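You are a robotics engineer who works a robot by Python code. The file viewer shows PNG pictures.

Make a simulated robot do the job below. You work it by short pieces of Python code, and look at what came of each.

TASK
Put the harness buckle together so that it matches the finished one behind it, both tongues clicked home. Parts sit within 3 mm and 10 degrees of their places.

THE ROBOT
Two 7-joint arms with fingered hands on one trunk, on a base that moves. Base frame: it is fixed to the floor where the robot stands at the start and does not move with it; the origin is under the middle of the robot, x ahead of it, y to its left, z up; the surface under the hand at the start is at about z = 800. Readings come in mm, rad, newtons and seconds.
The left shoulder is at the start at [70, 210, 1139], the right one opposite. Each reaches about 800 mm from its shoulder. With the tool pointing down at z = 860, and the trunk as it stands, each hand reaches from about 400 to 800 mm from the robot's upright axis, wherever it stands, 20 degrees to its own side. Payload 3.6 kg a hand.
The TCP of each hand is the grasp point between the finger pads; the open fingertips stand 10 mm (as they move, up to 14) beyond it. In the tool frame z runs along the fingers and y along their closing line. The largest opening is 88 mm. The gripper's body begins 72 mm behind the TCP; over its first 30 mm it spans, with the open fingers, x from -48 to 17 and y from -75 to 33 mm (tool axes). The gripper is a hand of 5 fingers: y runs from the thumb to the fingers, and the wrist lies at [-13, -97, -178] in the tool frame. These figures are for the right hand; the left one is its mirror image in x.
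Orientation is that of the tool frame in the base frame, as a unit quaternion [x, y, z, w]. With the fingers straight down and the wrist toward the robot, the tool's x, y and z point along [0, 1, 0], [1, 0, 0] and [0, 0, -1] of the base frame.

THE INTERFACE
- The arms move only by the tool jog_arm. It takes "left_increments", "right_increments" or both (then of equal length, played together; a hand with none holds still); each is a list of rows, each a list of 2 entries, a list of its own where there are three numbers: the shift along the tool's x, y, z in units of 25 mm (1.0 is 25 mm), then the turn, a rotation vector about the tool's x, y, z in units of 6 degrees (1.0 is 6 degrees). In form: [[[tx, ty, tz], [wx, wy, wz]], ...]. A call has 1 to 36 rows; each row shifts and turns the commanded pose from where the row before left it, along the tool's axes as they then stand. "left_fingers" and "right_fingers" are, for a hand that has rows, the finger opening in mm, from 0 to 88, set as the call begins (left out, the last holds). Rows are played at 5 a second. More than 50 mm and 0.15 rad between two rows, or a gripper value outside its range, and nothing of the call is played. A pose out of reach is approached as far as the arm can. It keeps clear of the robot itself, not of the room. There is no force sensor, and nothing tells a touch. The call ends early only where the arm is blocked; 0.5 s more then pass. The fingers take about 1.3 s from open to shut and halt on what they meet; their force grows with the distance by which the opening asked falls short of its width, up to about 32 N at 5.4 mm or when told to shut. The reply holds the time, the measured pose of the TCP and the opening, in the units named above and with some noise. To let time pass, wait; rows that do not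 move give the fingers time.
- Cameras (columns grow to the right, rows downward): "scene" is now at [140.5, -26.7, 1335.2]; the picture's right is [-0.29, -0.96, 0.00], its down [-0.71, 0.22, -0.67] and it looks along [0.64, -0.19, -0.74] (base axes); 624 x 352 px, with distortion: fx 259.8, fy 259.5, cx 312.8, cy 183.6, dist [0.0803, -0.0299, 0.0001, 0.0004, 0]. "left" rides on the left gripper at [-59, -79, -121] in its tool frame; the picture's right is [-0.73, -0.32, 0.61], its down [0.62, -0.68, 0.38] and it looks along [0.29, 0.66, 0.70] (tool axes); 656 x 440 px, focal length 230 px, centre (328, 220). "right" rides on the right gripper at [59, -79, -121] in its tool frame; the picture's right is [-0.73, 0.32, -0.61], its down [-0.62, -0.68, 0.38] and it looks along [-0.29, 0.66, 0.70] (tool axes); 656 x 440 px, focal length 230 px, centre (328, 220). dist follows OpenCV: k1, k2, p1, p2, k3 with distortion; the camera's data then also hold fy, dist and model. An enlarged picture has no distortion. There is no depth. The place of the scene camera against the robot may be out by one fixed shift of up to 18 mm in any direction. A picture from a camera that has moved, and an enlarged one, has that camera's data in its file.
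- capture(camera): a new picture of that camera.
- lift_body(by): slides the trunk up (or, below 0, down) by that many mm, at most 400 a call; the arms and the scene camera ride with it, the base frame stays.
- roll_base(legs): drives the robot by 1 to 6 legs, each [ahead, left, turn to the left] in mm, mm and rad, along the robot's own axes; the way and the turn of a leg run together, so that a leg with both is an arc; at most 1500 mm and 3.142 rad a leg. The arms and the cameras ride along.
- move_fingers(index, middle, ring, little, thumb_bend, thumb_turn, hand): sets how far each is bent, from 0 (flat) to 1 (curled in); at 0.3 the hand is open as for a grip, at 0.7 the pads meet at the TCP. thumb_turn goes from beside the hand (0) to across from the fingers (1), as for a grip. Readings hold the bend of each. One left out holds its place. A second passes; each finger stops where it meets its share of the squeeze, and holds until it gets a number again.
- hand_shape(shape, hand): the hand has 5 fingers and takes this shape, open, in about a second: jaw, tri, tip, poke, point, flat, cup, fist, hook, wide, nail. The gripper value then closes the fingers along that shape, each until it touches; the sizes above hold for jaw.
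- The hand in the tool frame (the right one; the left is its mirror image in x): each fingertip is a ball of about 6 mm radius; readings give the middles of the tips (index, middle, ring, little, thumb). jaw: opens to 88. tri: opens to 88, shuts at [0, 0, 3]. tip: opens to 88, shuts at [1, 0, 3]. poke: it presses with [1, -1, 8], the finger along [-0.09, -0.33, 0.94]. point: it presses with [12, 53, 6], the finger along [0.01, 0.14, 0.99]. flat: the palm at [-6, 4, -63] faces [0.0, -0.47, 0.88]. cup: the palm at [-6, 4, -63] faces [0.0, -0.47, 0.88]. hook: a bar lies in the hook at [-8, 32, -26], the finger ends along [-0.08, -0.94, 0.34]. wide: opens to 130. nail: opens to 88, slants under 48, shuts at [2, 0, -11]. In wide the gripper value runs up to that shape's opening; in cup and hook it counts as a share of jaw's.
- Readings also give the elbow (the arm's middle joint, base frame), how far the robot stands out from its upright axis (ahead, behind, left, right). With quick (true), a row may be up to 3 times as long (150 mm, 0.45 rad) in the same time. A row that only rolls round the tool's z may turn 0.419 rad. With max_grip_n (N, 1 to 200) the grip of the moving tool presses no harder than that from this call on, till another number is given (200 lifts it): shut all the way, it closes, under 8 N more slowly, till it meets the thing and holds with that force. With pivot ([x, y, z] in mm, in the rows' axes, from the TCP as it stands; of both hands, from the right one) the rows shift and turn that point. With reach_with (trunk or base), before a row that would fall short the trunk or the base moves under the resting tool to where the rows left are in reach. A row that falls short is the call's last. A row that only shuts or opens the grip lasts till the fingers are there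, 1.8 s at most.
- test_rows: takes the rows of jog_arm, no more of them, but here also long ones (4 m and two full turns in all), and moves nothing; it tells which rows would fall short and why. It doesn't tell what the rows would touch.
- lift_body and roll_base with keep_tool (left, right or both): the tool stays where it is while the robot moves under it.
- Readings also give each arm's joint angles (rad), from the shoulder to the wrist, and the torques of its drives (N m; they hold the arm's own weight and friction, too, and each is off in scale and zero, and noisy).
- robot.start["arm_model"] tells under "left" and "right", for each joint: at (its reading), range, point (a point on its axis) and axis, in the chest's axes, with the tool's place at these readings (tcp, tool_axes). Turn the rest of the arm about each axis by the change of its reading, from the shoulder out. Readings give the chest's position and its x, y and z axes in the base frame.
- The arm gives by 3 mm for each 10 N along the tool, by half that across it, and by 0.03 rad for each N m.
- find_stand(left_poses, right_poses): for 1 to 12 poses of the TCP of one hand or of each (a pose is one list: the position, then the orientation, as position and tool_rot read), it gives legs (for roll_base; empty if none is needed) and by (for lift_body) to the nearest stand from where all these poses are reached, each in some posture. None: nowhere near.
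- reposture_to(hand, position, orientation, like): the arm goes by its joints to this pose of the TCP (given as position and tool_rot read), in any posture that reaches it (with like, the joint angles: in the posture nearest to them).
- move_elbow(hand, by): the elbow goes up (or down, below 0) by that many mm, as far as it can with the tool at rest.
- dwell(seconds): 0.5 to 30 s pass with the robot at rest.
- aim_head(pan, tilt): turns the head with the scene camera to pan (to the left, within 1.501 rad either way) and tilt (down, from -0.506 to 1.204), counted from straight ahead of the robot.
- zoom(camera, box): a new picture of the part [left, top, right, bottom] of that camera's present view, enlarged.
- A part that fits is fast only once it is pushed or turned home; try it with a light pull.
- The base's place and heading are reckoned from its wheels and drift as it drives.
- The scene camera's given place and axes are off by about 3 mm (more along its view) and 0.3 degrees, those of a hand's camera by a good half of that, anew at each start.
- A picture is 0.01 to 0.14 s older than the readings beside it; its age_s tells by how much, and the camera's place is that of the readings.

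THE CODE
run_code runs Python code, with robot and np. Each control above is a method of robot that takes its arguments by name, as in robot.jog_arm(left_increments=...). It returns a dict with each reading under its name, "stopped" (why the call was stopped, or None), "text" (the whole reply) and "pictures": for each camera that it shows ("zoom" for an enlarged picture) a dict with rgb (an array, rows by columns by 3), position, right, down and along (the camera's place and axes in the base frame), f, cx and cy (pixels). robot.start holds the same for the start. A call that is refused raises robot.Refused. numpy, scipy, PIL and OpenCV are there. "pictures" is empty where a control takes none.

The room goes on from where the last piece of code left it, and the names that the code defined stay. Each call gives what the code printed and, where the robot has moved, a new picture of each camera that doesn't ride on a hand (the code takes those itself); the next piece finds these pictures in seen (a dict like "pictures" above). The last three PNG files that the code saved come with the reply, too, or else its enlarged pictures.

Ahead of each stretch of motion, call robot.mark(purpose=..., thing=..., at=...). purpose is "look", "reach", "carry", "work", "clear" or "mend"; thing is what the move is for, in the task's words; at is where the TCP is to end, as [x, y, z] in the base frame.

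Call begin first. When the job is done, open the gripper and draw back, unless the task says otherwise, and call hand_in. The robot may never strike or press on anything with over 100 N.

Request:
begin()

```text
The code runs in /workdir/runs/start0.
time_s: 0.0
left_position: [505.3, 119.7, 1112.0]
left_tool_rot: [0.708, 0.706, -0.001, -0.001]
left_gripper_width: 87.8
left_shape: jaw
left_bend: [0.3, 0.3, 0.3, 0.3, 0.3, 0.97]
left_fingertips: [[-5.2, 48.7, 2.1], [9.3, 49.8, 3.4], [23.5, 49.8, 0.4], [36.1, 47.6, -16.1], [0.3, -49.6, 0.8]]
left_joint angles: [2.11, 0.742, -1.705, 1.981, 1.414, -1.412, 1.258]
left_joint torques: [13.1, -1.43, 4.13, -1.75, -0.4, 0.2, -0.06]
left_elbow: [280.9, 392.8, 1261.8]
right_position: [517.8, -234.9, 1117.7]
right_tool_rot: [0.708, 0.706, 0.0, -0.001]
right_gripper_width: 87.4
right_shape: jaw
right_bend: [0.3, 0.3, 0.3, 0.3, 0.3, 0.97]
right_fingertips: [[4.3, 49.0, 1.9], [-8.9, 50.6, 2.8], [-23.2, 49.4, 0.5], [-35.6, 47.9, -16.3], [-0.2, -48.9, 0.3]]
right_joint angles: [-0.386, 2.372, 0.567, 1.951, -1.384, 0.887, -2.224]
right_joint torques: [7.99, 4.37, 4.22, -2.62, -0.28, -0.18, 0.07]
right_elbow: [178.6, -411.2, 1343.0]
trunk travel left (down, up): [-675.0, 265.0]
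robot x, y, heading: [-0.8, 3.0, -0.002]
stands out: [581.0, 267.0, 461.0, 492.0]
chest position: [3.2, -0.4, 1139.6]
chest axes: [[1.0, 0.0, -0.0026], [0.0, 1.0, 0.0003], [0.0026, -0.0003, 1.0]]
head pan, tilt: [-0.295, 0.836]
at 0 s; pictures: scene
```

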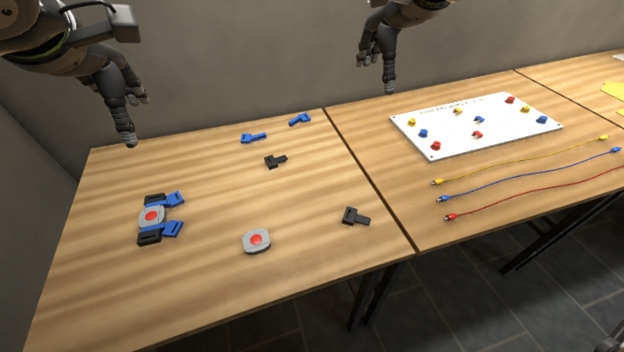

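```python
print(robot.start.keys())
print({k:(v if k!='rgb' else v.shape) for k,v in robot.start['pictures']['scene'].items()})
print(robot.start['arm_model'])
from PIL import Image
def save(p,name):
    Image.fromarray(p['rgb']).save(name)
z=robot.zoom(camera='scene',box=[120,175,210,255]); print(z['text']); z1=z['pictures']['zoom']; save(z1,'z1.png')
print({k:(v if k!='rgb' else v.shape) for k,v in z1.items()})
z=robot.zoom(camera='scene',box=[225,100,329,180]); z2=z['pictures']['zoom']; save(z2,'z2.png')
z=robot.zoom(camera='scene',box=[230,185,390,265]); z3=z['pictures']['zoom']; save(z3,'z3.png')
```

```text
dict_keys(['stopped', 'text', 'time_s', 'left_position', 'left_tool_rot', 'left_gripper_width', 'left_shape', 'left_bend', 'left_fingertips', 'left_joint angles', 'left_joint torques', 'left_elbow', 'right_position', 'right_tool_rot', 'right_gripper_width', 'right_shape', 'right_bend', 'right_fingertips', 'right_joint angles', 'right_joint torques', 'right_elbow', 'trunk travel left (down, up)', 'robot x, y, heading', 'stands out', 'chest position', 'chest axes', 'head pan, tilt', 'pictures', 'arm_model'])
{'position': array([ 140.5,  -26.7, 1335.2]), 'right': array([-2.902e-01, -9.570e-01,  5.000e-04]), 'down': array([-0.7114,  0.2154, -0.669 ]), 'along': array([ 0.6401, -0.1945, -0.7432]), 'f': 259.8, 'cx': 312.8, 'cy': 183.6, 'fy': 259.5, 'dist': array([ 0.0803, -0.0299,  0.0001,  0.0004,  0.    ]), 'model': 'radial', 'age_s': 0.03, 'rgb': (352, 624, 3)}
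{'left': {'at': [2.10923, 0.74246, -1.70588, 1.98147, 1.41284, -1.41249, 1.25768], 'range': [[-1.15192, 2.96706], [-0.40143, 2.56563], [-2.56563, 2.56563], [0.03491, 2.51327], [-2.86234, 2.86234], [-1.41372, 1.41372], [-3.00197, 3.00197]], 'point': [[67.1, 142.7, 0.3], [67.1, 210.6, 0.3], [125.2, 272.8, 35.2], [279.5, 396.8, 123.3], [335.4, 318.8, 141.6], [402.3, 132.8, 153.4], [435.6, 132.8, 109.6]], 'axis': [[0.0, -1.0, 0.0003], [-0.5151, 0.0002, 0.8571], [-0.6315, -0.6763, -0.3793], [0.4323, 0.099, -0.8963], [-0.338, 0.9393, -0.0594], [-0.7576, -0.309, -0.575], [-0.6047, 0.0006, 0.7964]], 'slides': [False, False, False, False, False, False, False], 'tcp': [499.8, 120.1, -24.1], 'tool_axes': [[-0.0004, 1.0, -0.001], [1.0, 0.0004, 0.0037], [0.0037, -0.001, -1.0]]}, 'right': {'at': [-0.38642, 2.37103, 0.56741, 1.95093, -1.38422, 0.88698, -2.22355], 'range': [[-1.15192, 2.96706], [-0.40143, 2.56563], [-2.56563, 2.56563], [0.03491, 2.51327], [-2.86234, 2.86234], [-1.41372, 1.41372], [-3.00197, 3.00197]], 'point': [[67.1, -142.0, 0.4], [67.1, -210.0, 0.4], [91.8, -274.1, 61.6], [176.4, -412.4, 205.4], [264.1, -369.6, 203.4], [413.9, -247.5, 160.3], [447.2, -247.5, 116.5]], 'axis': [[0.0, -1.0, 0.0003], [-0.9272, 0.0001, 0.3745], [0.2687, -0.6963, 0.6655], [-0.2783, 0.6053, 0.7458], [0.7566, 0.6165, -0.218], [-0.633, 0.6071, -0.4803], [0.6049, 0.0008, -0.7963]], 'slides': [False, False, False, False, False, False, False], 'tcp': [511.5, -234.7, -17.2], 'tool_axes': [[-0.0007, 1.0, 0.0004], [1.0, 0.0007, 0.0039], [0.0039, 0.0004, -1.0]]}}
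4.44 times; it has an f, cx and cy of its own
{'position': array([ 140.5,  -26.7, 1335.2]), 'right': array([-2.902e-01, -9.570e-01,  5.000e-04]), 'down': array([-0.7114,  0.2154, -0.669 ]), 'along': array([ 0.6401, -0.1945, -0.7432]), 'f': 1153.6, 'cx': 950.9, 'cy': 37.8, 'age_s': 0.03, 'rgb': (350, 624, 3)}
at 0 s; pictures: z1.png, z2.png, z3.png
```

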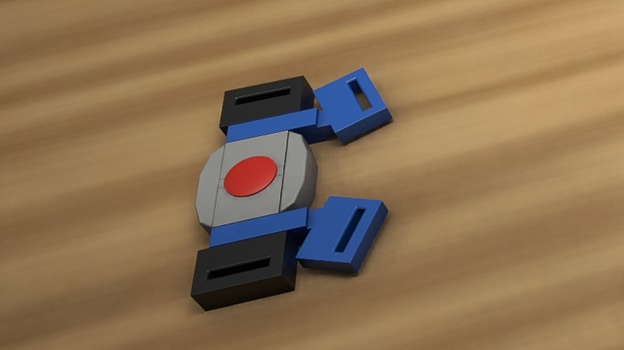

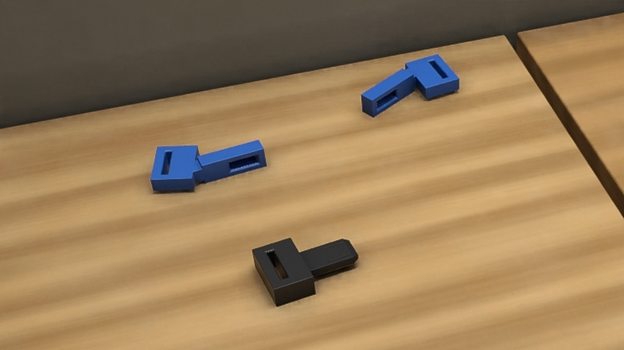

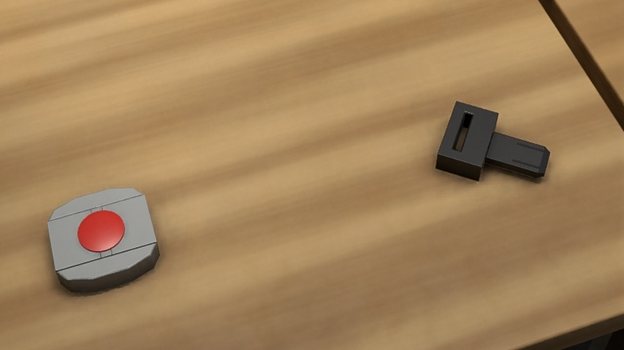

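```python
import cv2
def zoomat(cam,cx,cy,w=100,h=None,name=None,up=1):
    h=h or w*352/624
    z=robot.zoom(camera=cam,box=[cx-w/2,cy-h/2,cx+w/2,cy+h/2]); p=z['pictures']['zoom']
    if name:
        im=Image.fromarray(p['rgb'])
        if up!=1: im=im.resize((im.width*up,im.height*up),Image.BICUBIC)
        im.save(name)
    return p
zref=zoomat('scene',162,217,104,name='z1.png',up=2)
zbody=zoomat('scene',257,241,70,name='z2.png',up=2)
zt1=zoomat('scene',356,217,70,name='z3.png',up=2)
for p in (zref,zbody,zt1): print(p['f'],p['cx'],p['cy'],p['rgb'].shape)
```

```text
1571.7 1198.9 -24.2 (350, 624, 3)
2316.8 804.6 -332.9 (350, 624, 3)
2307.3 -69.0 -120.7 (350, 624, 3)
at 0 s; pictures: z1.png, z2.png, z3.png
```

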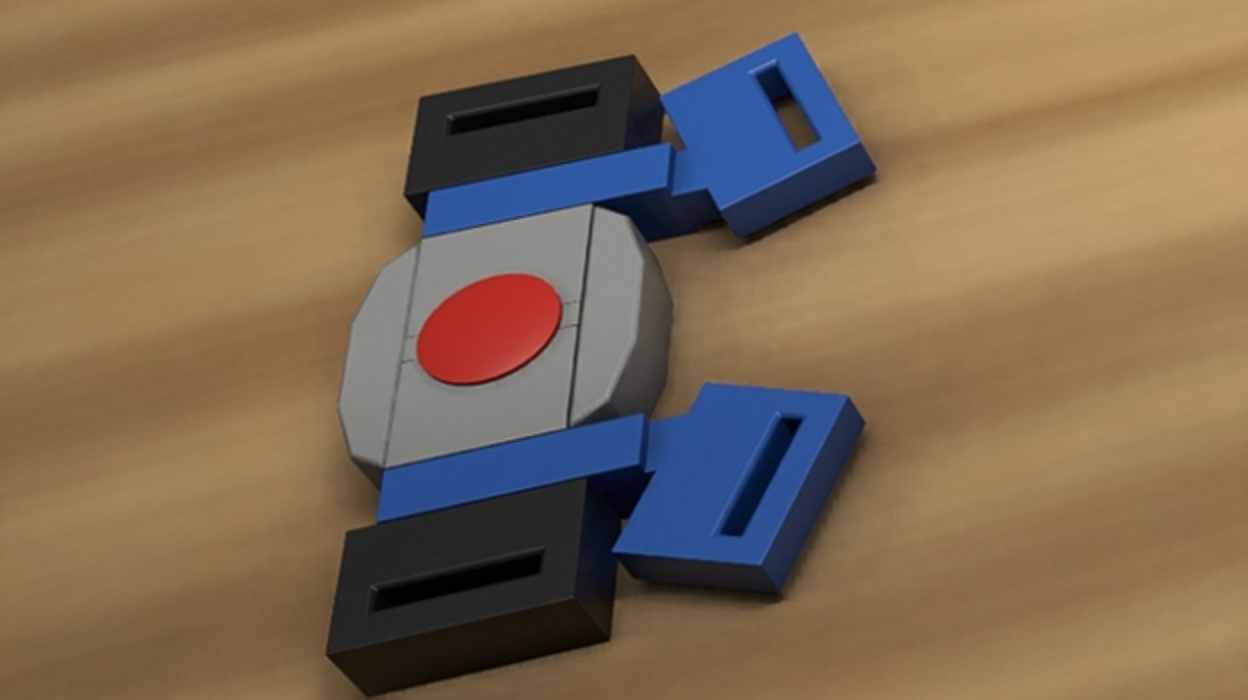

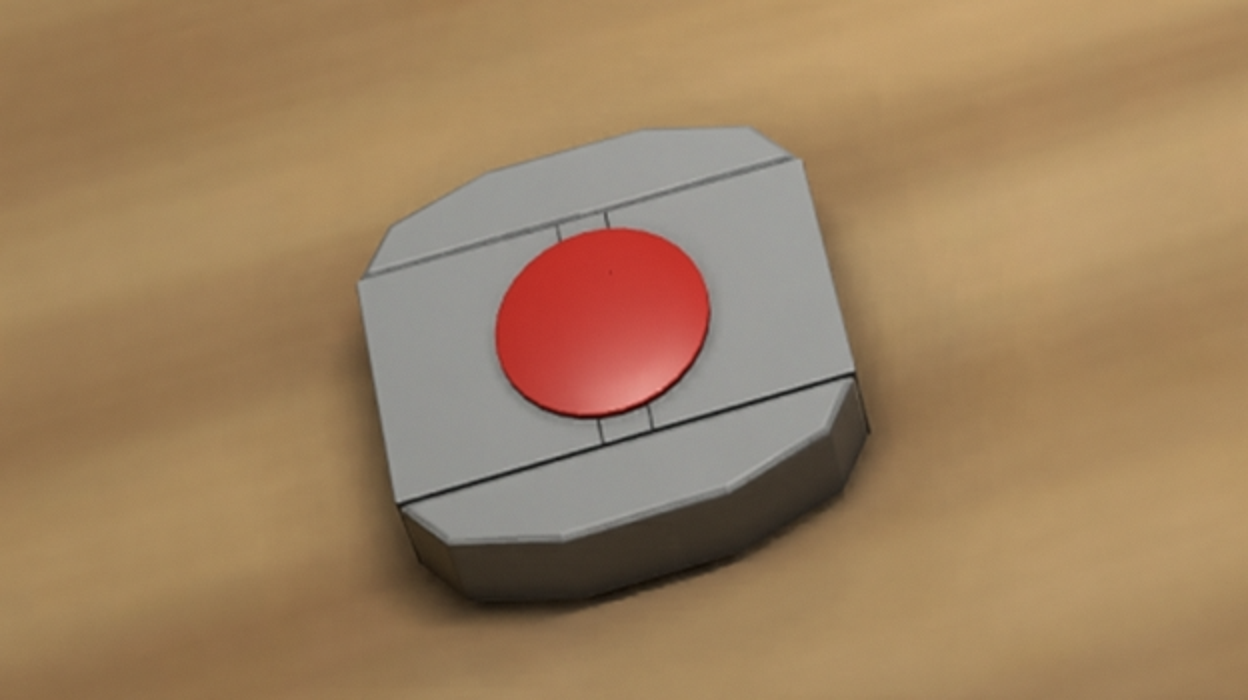

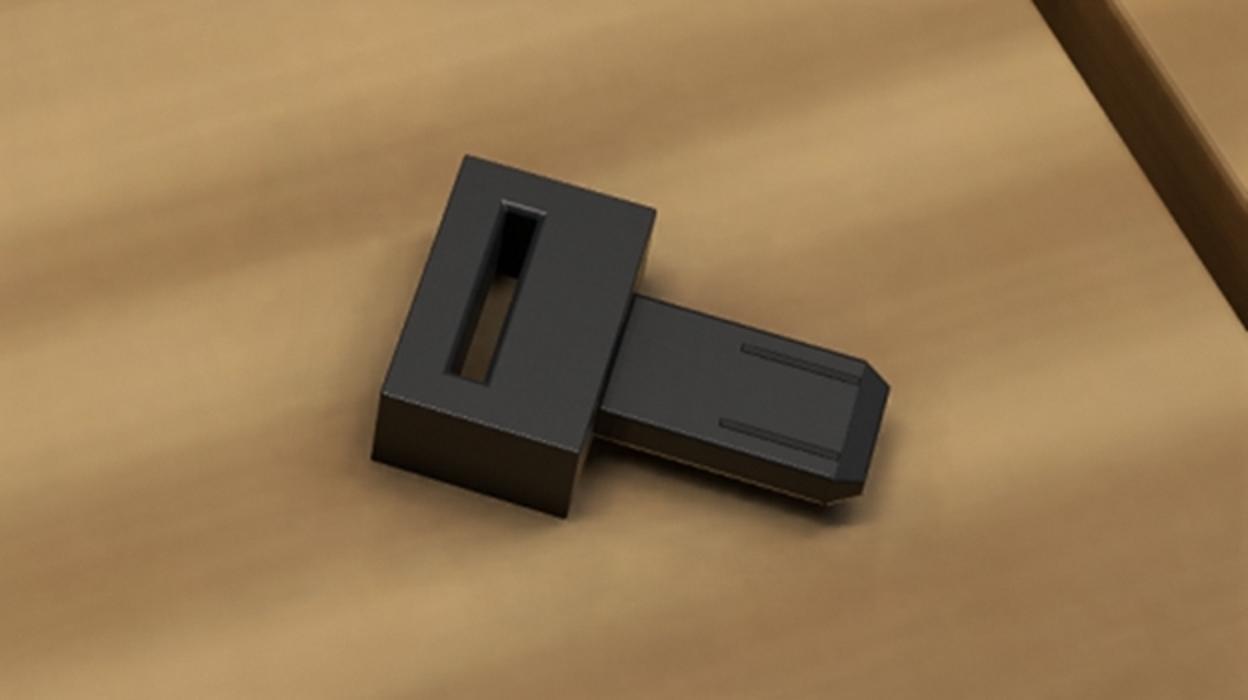

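```python
zb1=zoomat('scene',254,138,60,name='z1.png',up=2)
zb2=zoomat('scene',300,120,60,name='z2.png',up=2)
zt2=zoomat('scene',276,161,60,name='z3.png',up=2)
for p in (zb1,zb2,zt2): print(p['f'],p['cx'],p['cy'],p['rgb'].shape)
```

```text
2696.5 917.0 645.5 (350, 624, 3)
2712.8 444.7 835.5 (350, 624, 3)
2696.5 692.5 409.2 (350, 624, 3)
at 0 s; pictures: z1.png, z2.png, z3.png
```

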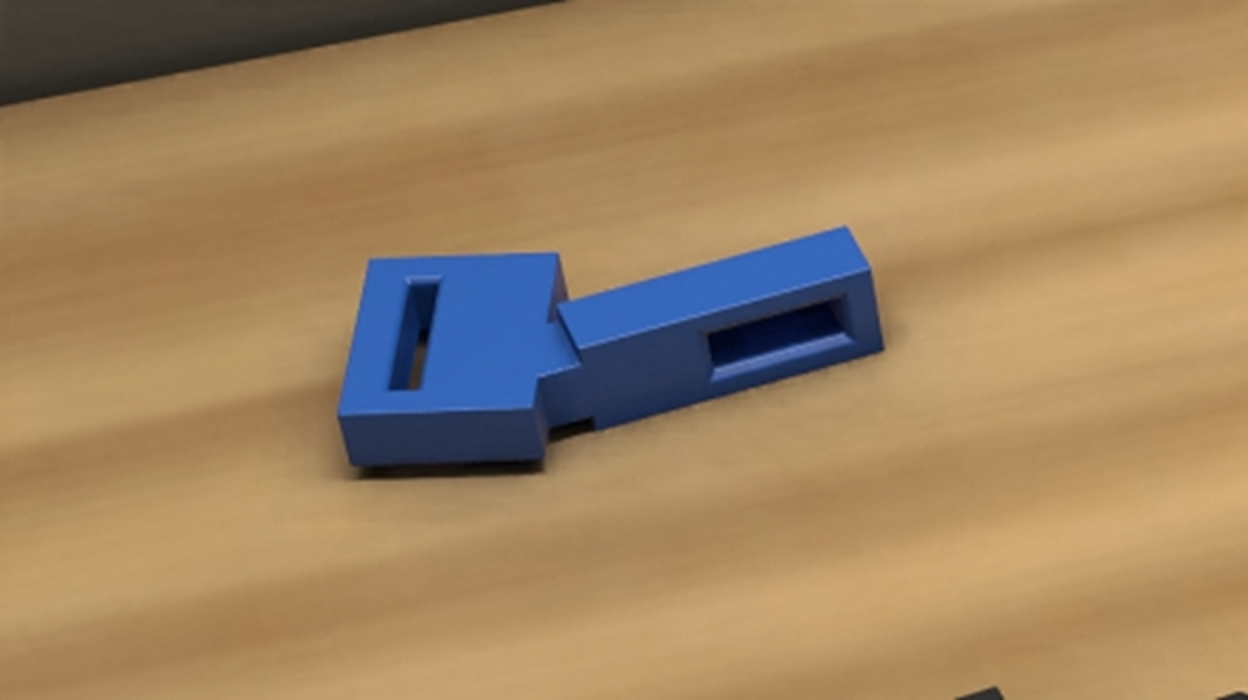

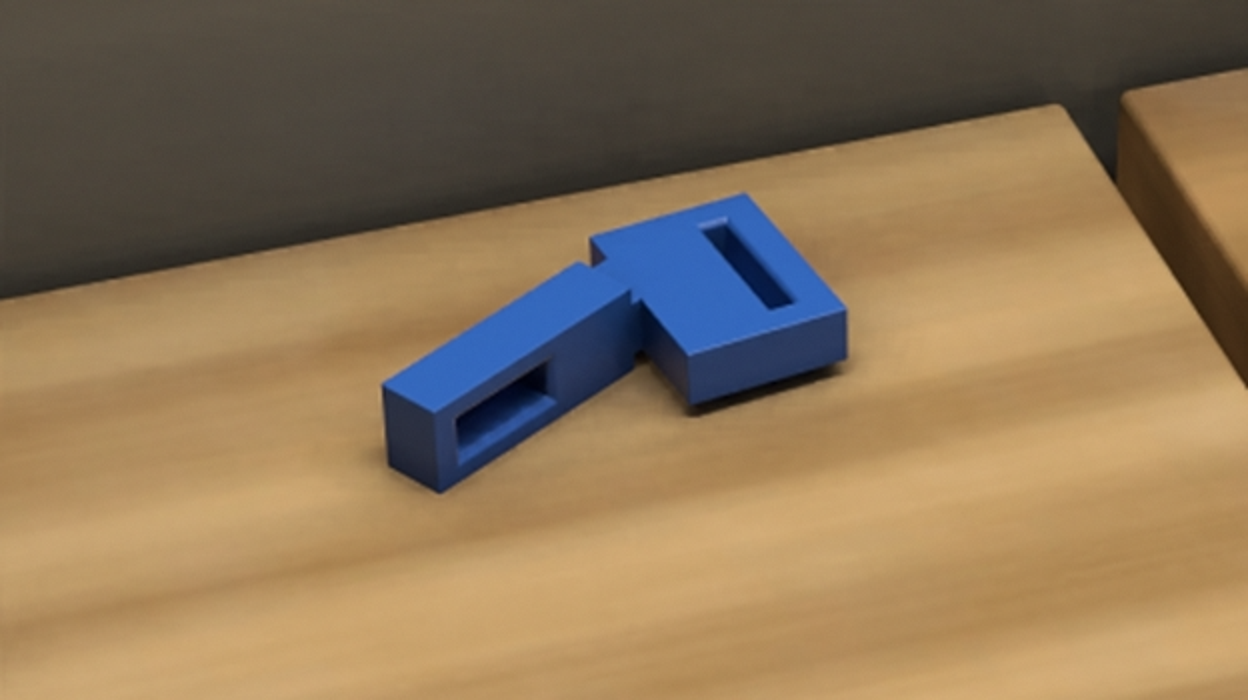

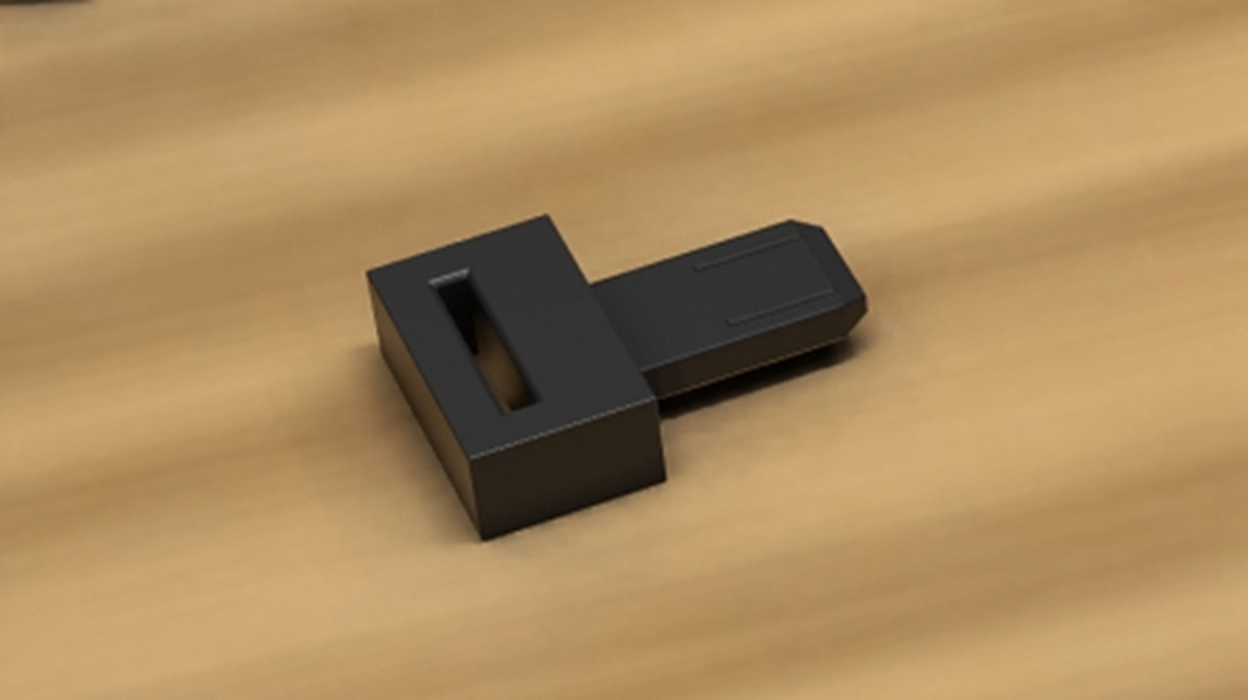

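```python
r=robot.capture(camera='left'); pl=r['pictures']['left']; save(pl,'z1.png'); print(r['text'])
r=robot.capture(camera='right'); pr=r['pictures']['right']; save(pr,'z2.png'); print(r['text'])
for p in (pl,pr): print({k:(v if k!='rgb' else v.shape) for k,v in p.items()})
def ray(p,u,v):
    if 'dist' in p and p.get('dist') is not None and np.any(np.array(p['dist'])!=0):
        K=np.array([[p['f'],0,p['cx']],[0,p.get('fy',p['f']),p['cy']],[0,0,1.]])
        x,y=cv2.undistortPoints(np.array([[[u,v]]],float),K,np.array(p['dist'],float))[0,0]
    else:
        x=(u-p['cx'])/p['f']; y=(v-p['cy'])/p.get('fy',p['f'])
    d=np.array(p['along'])+x*np.array(p['right'])+y*np.array(p['down'])
    return np.array(p['position'],float),d/np.linalg.norm(d)
def onz(p,u,v,z):
    o,d=ray(p,u,v); return o+d*(z-o[2])/d[2]
def proj(p,X):
    X=np.atleast_2d(np.array(X,float))-np.array(p['position'])
    c=np.stack([X@np.array(p['right']),X@np.array(p['down']),X@np.array(p['along'])],1)
    x=c[:,0]/c[:,2]; y=c[:,1]/c[:,2]
    if 'dist' in p and p.get('dist') is not None:
        k1,k2,p1,p2,k3=p['dist']; r2=x*x+y*y; s=1+k1*r2+k2*r2*r2+k3*r2**3
        x,y=x*s+2*p1*x*y+p2*(r2+2*x*x), y*s+p1*(r2+2*y*y)+2*p2*x*y
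    return np.stack([p['cx']+p['f']*x,p['cy']+p.get('fy',p['f'])*y],1)
np.set_printoptions(precision=1,suppress=True,linewidth=160)
S0=robot.start['pictures']['scene']
for n,(u,v) in dict(ref=(152,217),body=(257,240),t1=(352,215),t2=(272,160),b1=(250,138),b2=(302,118),tl=(91,148),tr=(322,108),fr=(414,252)).items():
    print(n,onz(S0,u,v,810 if n[0]!='f' and n not in('tl','tr') else 800))
```

```text
taken
taken
{'position': array([ 427. ,   58.3, 1231.8]), 'right': array([-0.3238, -0.7265, -0.6061]), 'down': array([-0.6818,  0.6233, -0.383 ]), 'along': array([ 0.656 ,  0.2891, -0.6971]), 'f': 230.3, 'cx': 328.0, 'cy': 220.0, 'age_s': 0.019, 'rgb': (440, 656, 3)}
{'position': array([ 438.7, -175.9, 1239.9]), 'right': array([ 0.3235, -0.7261,  0.6067]), 'down': array([-0.6816, -0.6235, -0.3828]), 'along': array([ 0.6563, -0.2896, -0.6966]), 'f': 230.3, 'cx': 328.0, 'cy': 220.0, 'age_s': 0.025, 'rgb': (440, 656, 3)}
ref [601.3 233.6 810. ]
body [465.    6.5 810. ]
t1 [ 466.  -225.9  810. ]
t2 [717.7 -76.  810. ]
b1 [839.6 -28.6 810. ]
b2 [ 899.7 -217.7  810. ]
tl [934.4 432.7 800. ]
tr [ 954.5 -309.6  800. ]
fr [ 341.6 -321.8  800. ]
at 0 s; pictures: z1.png, z2.png
```

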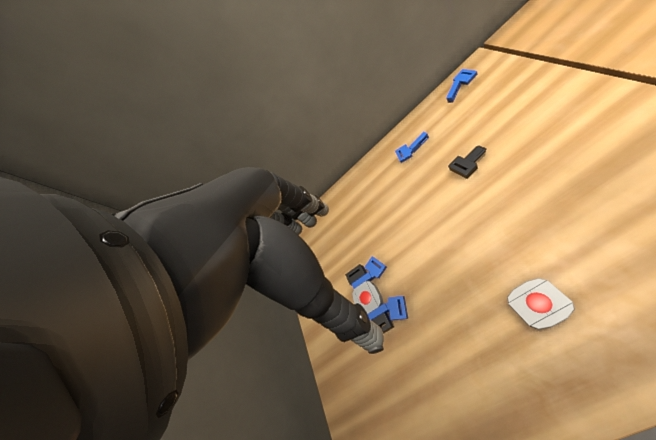

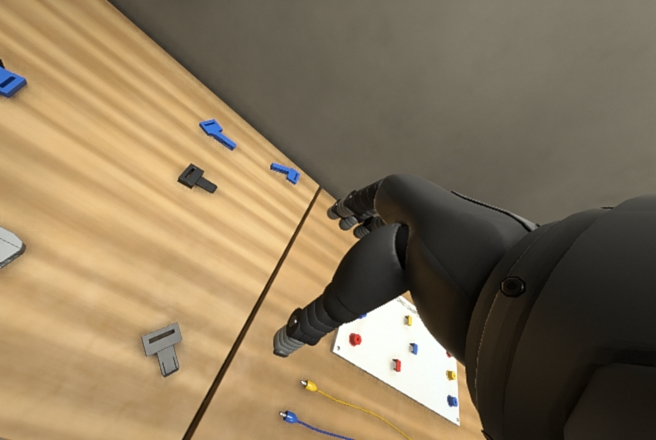

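```python
def zh(cam,cx,cy,w=100,name=None,up=2):
    h=w*440/656
    z=robot.zoom(camera=cam,box=[cx-w/2,cy-h/2,cx+w/2,cy+h/2]); p=z['pictures']['zoom']
    if name:
        im=Image.fromarray(p['rgb'])
        if up!=1: im=im.resize((im.width*up,im.height*up),Image.BICUBIC)
        im.save(name)
    return p
Lref=zh('left',378,297,130,'z1.png')
Lbody=zh('left',541,303,110,'z2.png')
Rt1=zh('right',163,349,110,'z3.png')
for p in (Lref,Lbody,Rt1): print(p['f'],p['cx'],p['cy'],p['rgb'].shape)
```

```text
1162.2 75.7 -168.5 (440, 656, 3)
1373.2 -941.9 -274.9 (440, 656, 3)
1373.2 1311.7 -549.1 (440, 656, 3)
at 0 s; pictures: z1.png, z2.png, z3.png
```

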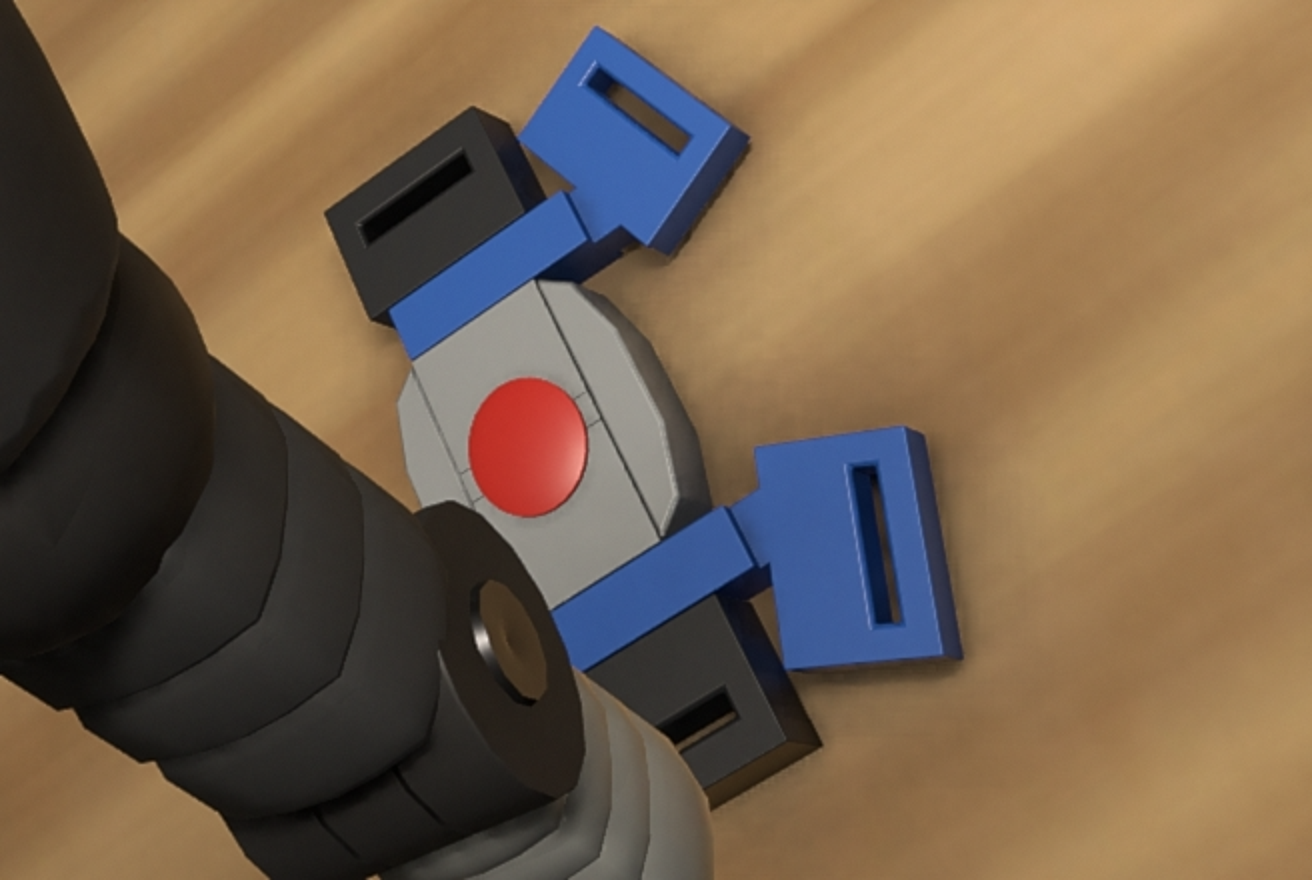

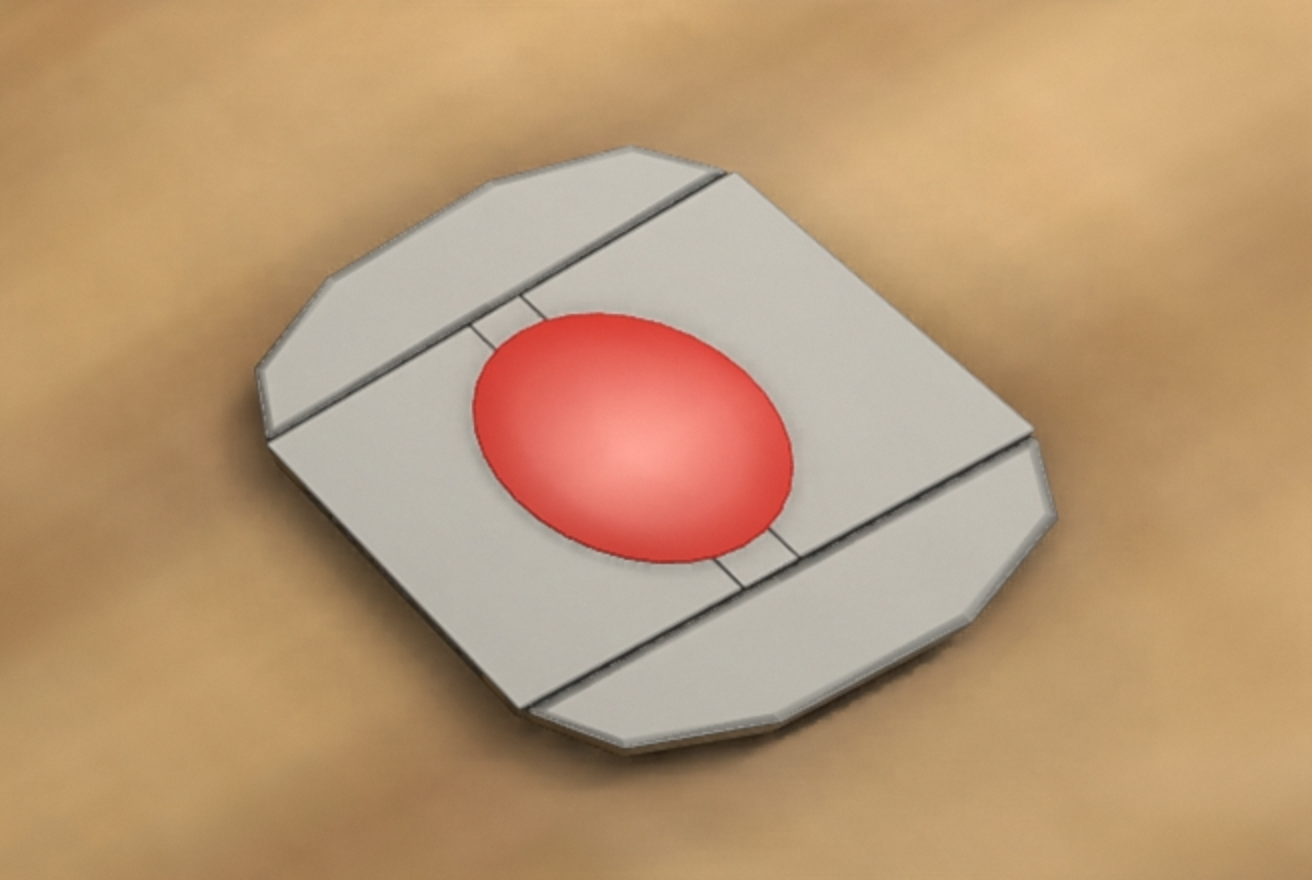

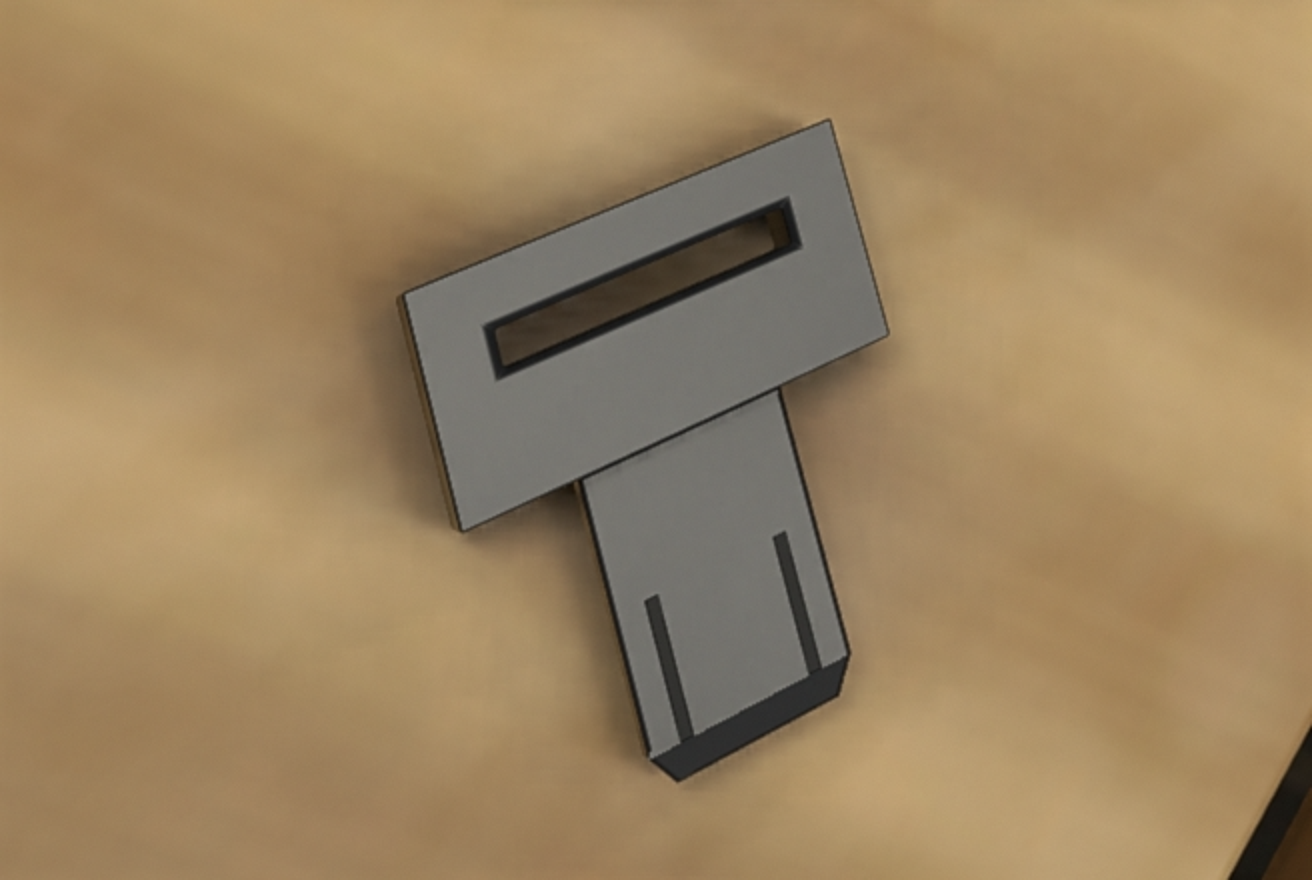

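```python
Lb1=zh('left',412,147,80,'z1.png')
Lb2=zh('left',461,86,80,'z2.png')
Lt2=zh('left',467,162,80,'z3.png')
```

```text
at 0 s; pictures: z1.png, z2.png, z3.png
```

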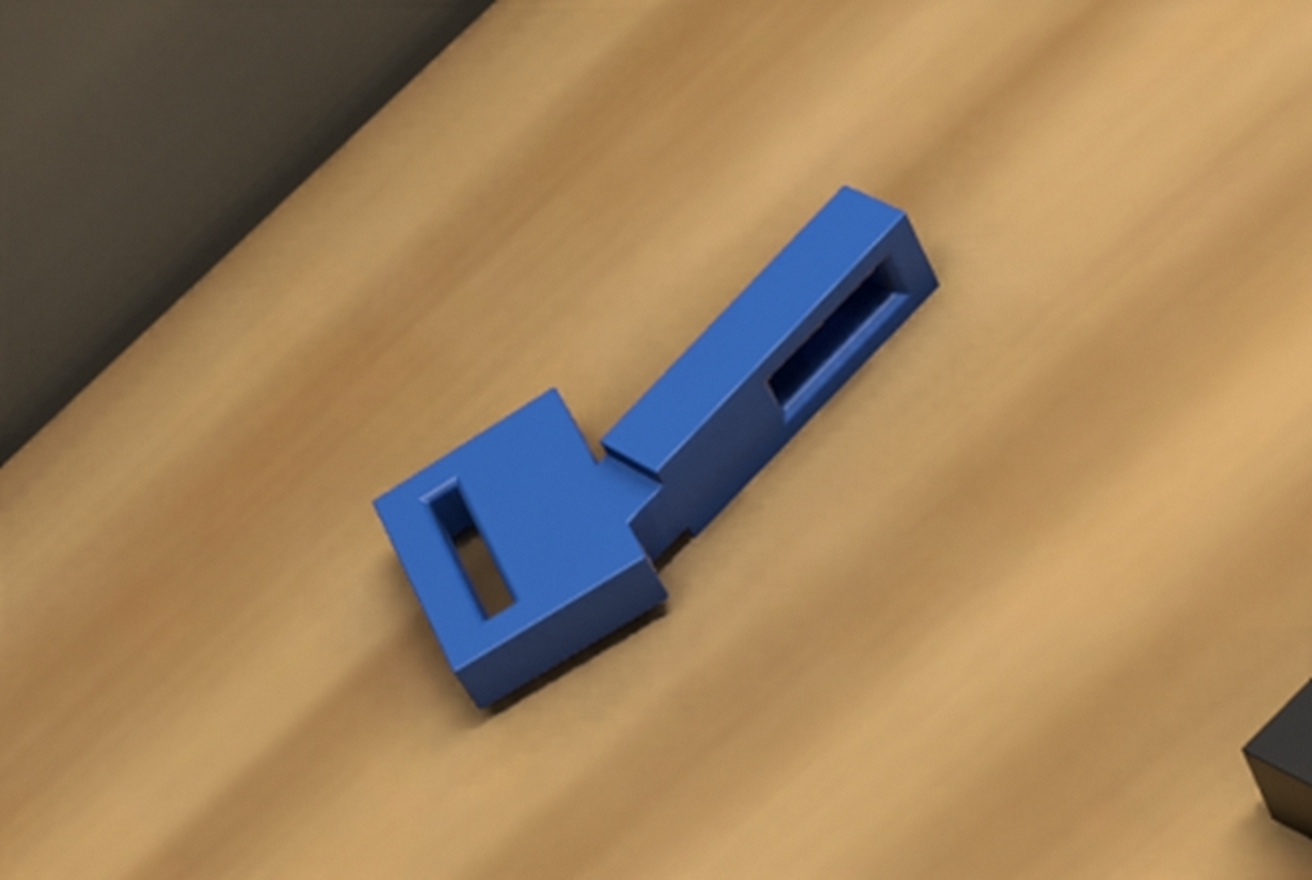

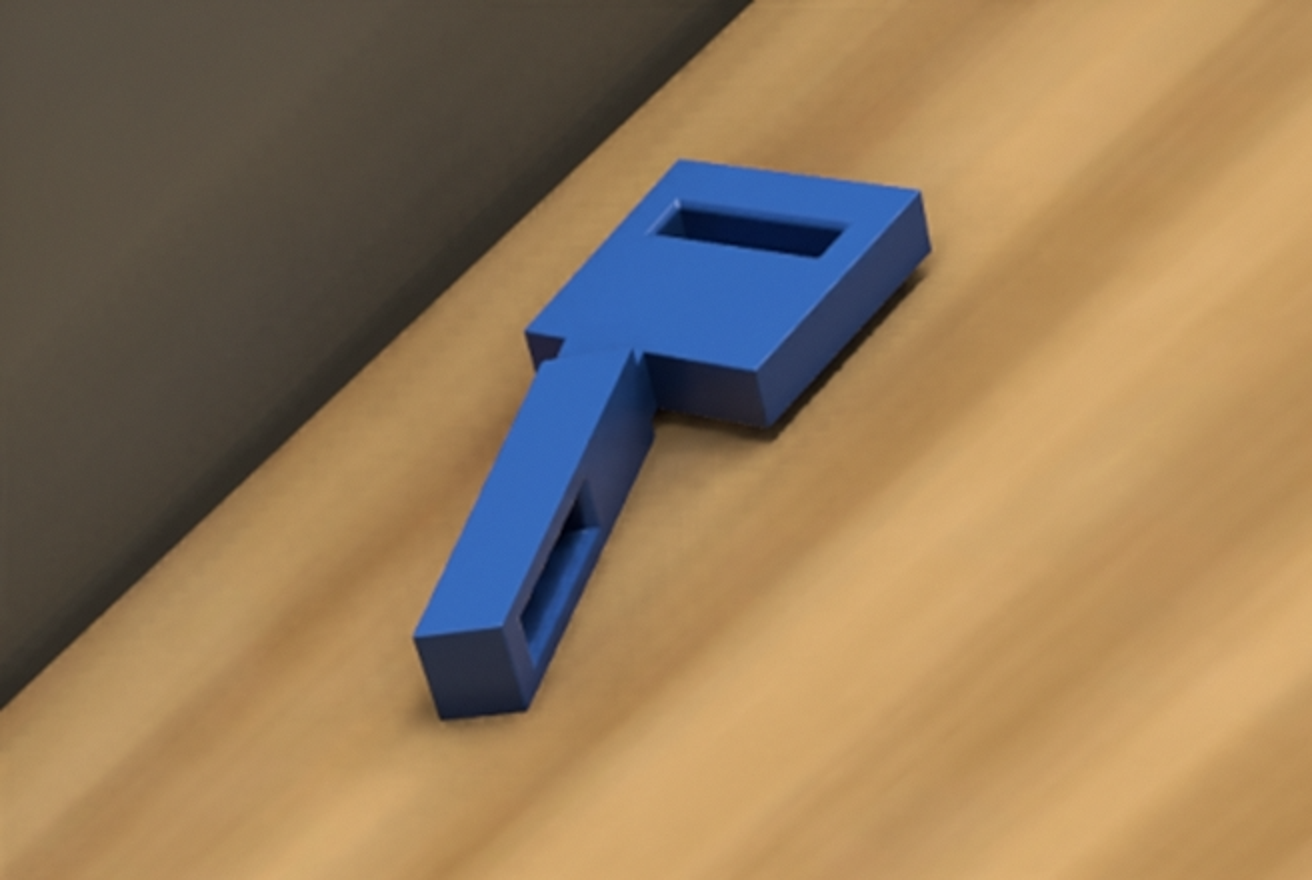

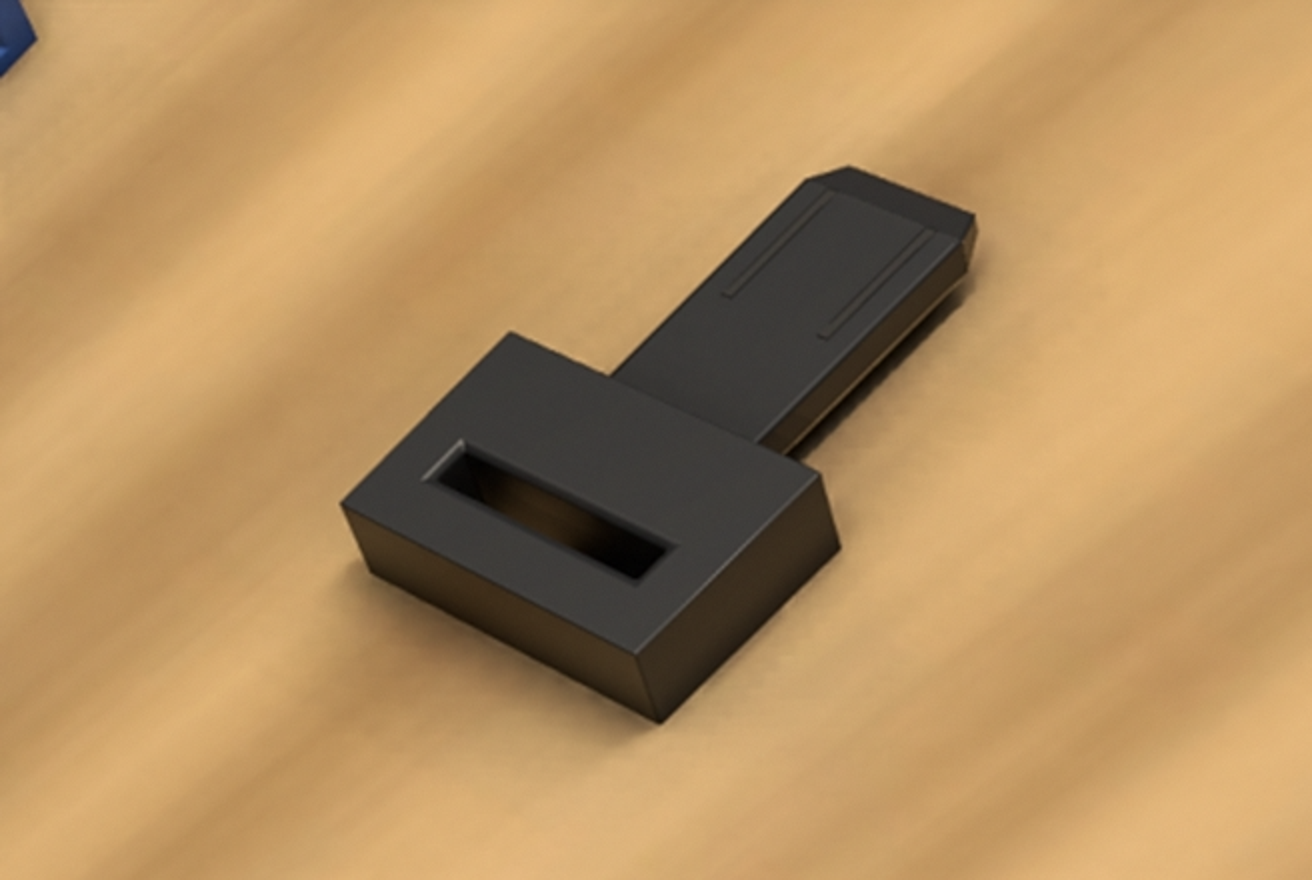

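```python
Rb1=zh('right',217,134,80,'z1.png')
Rb2=zh('right',285,173,80,'z2.png')
Rt2=zh('right',197,179,80,'z3.png')
```

```text
at 0 s; pictures: z1.png, z2.png, z3.png
```

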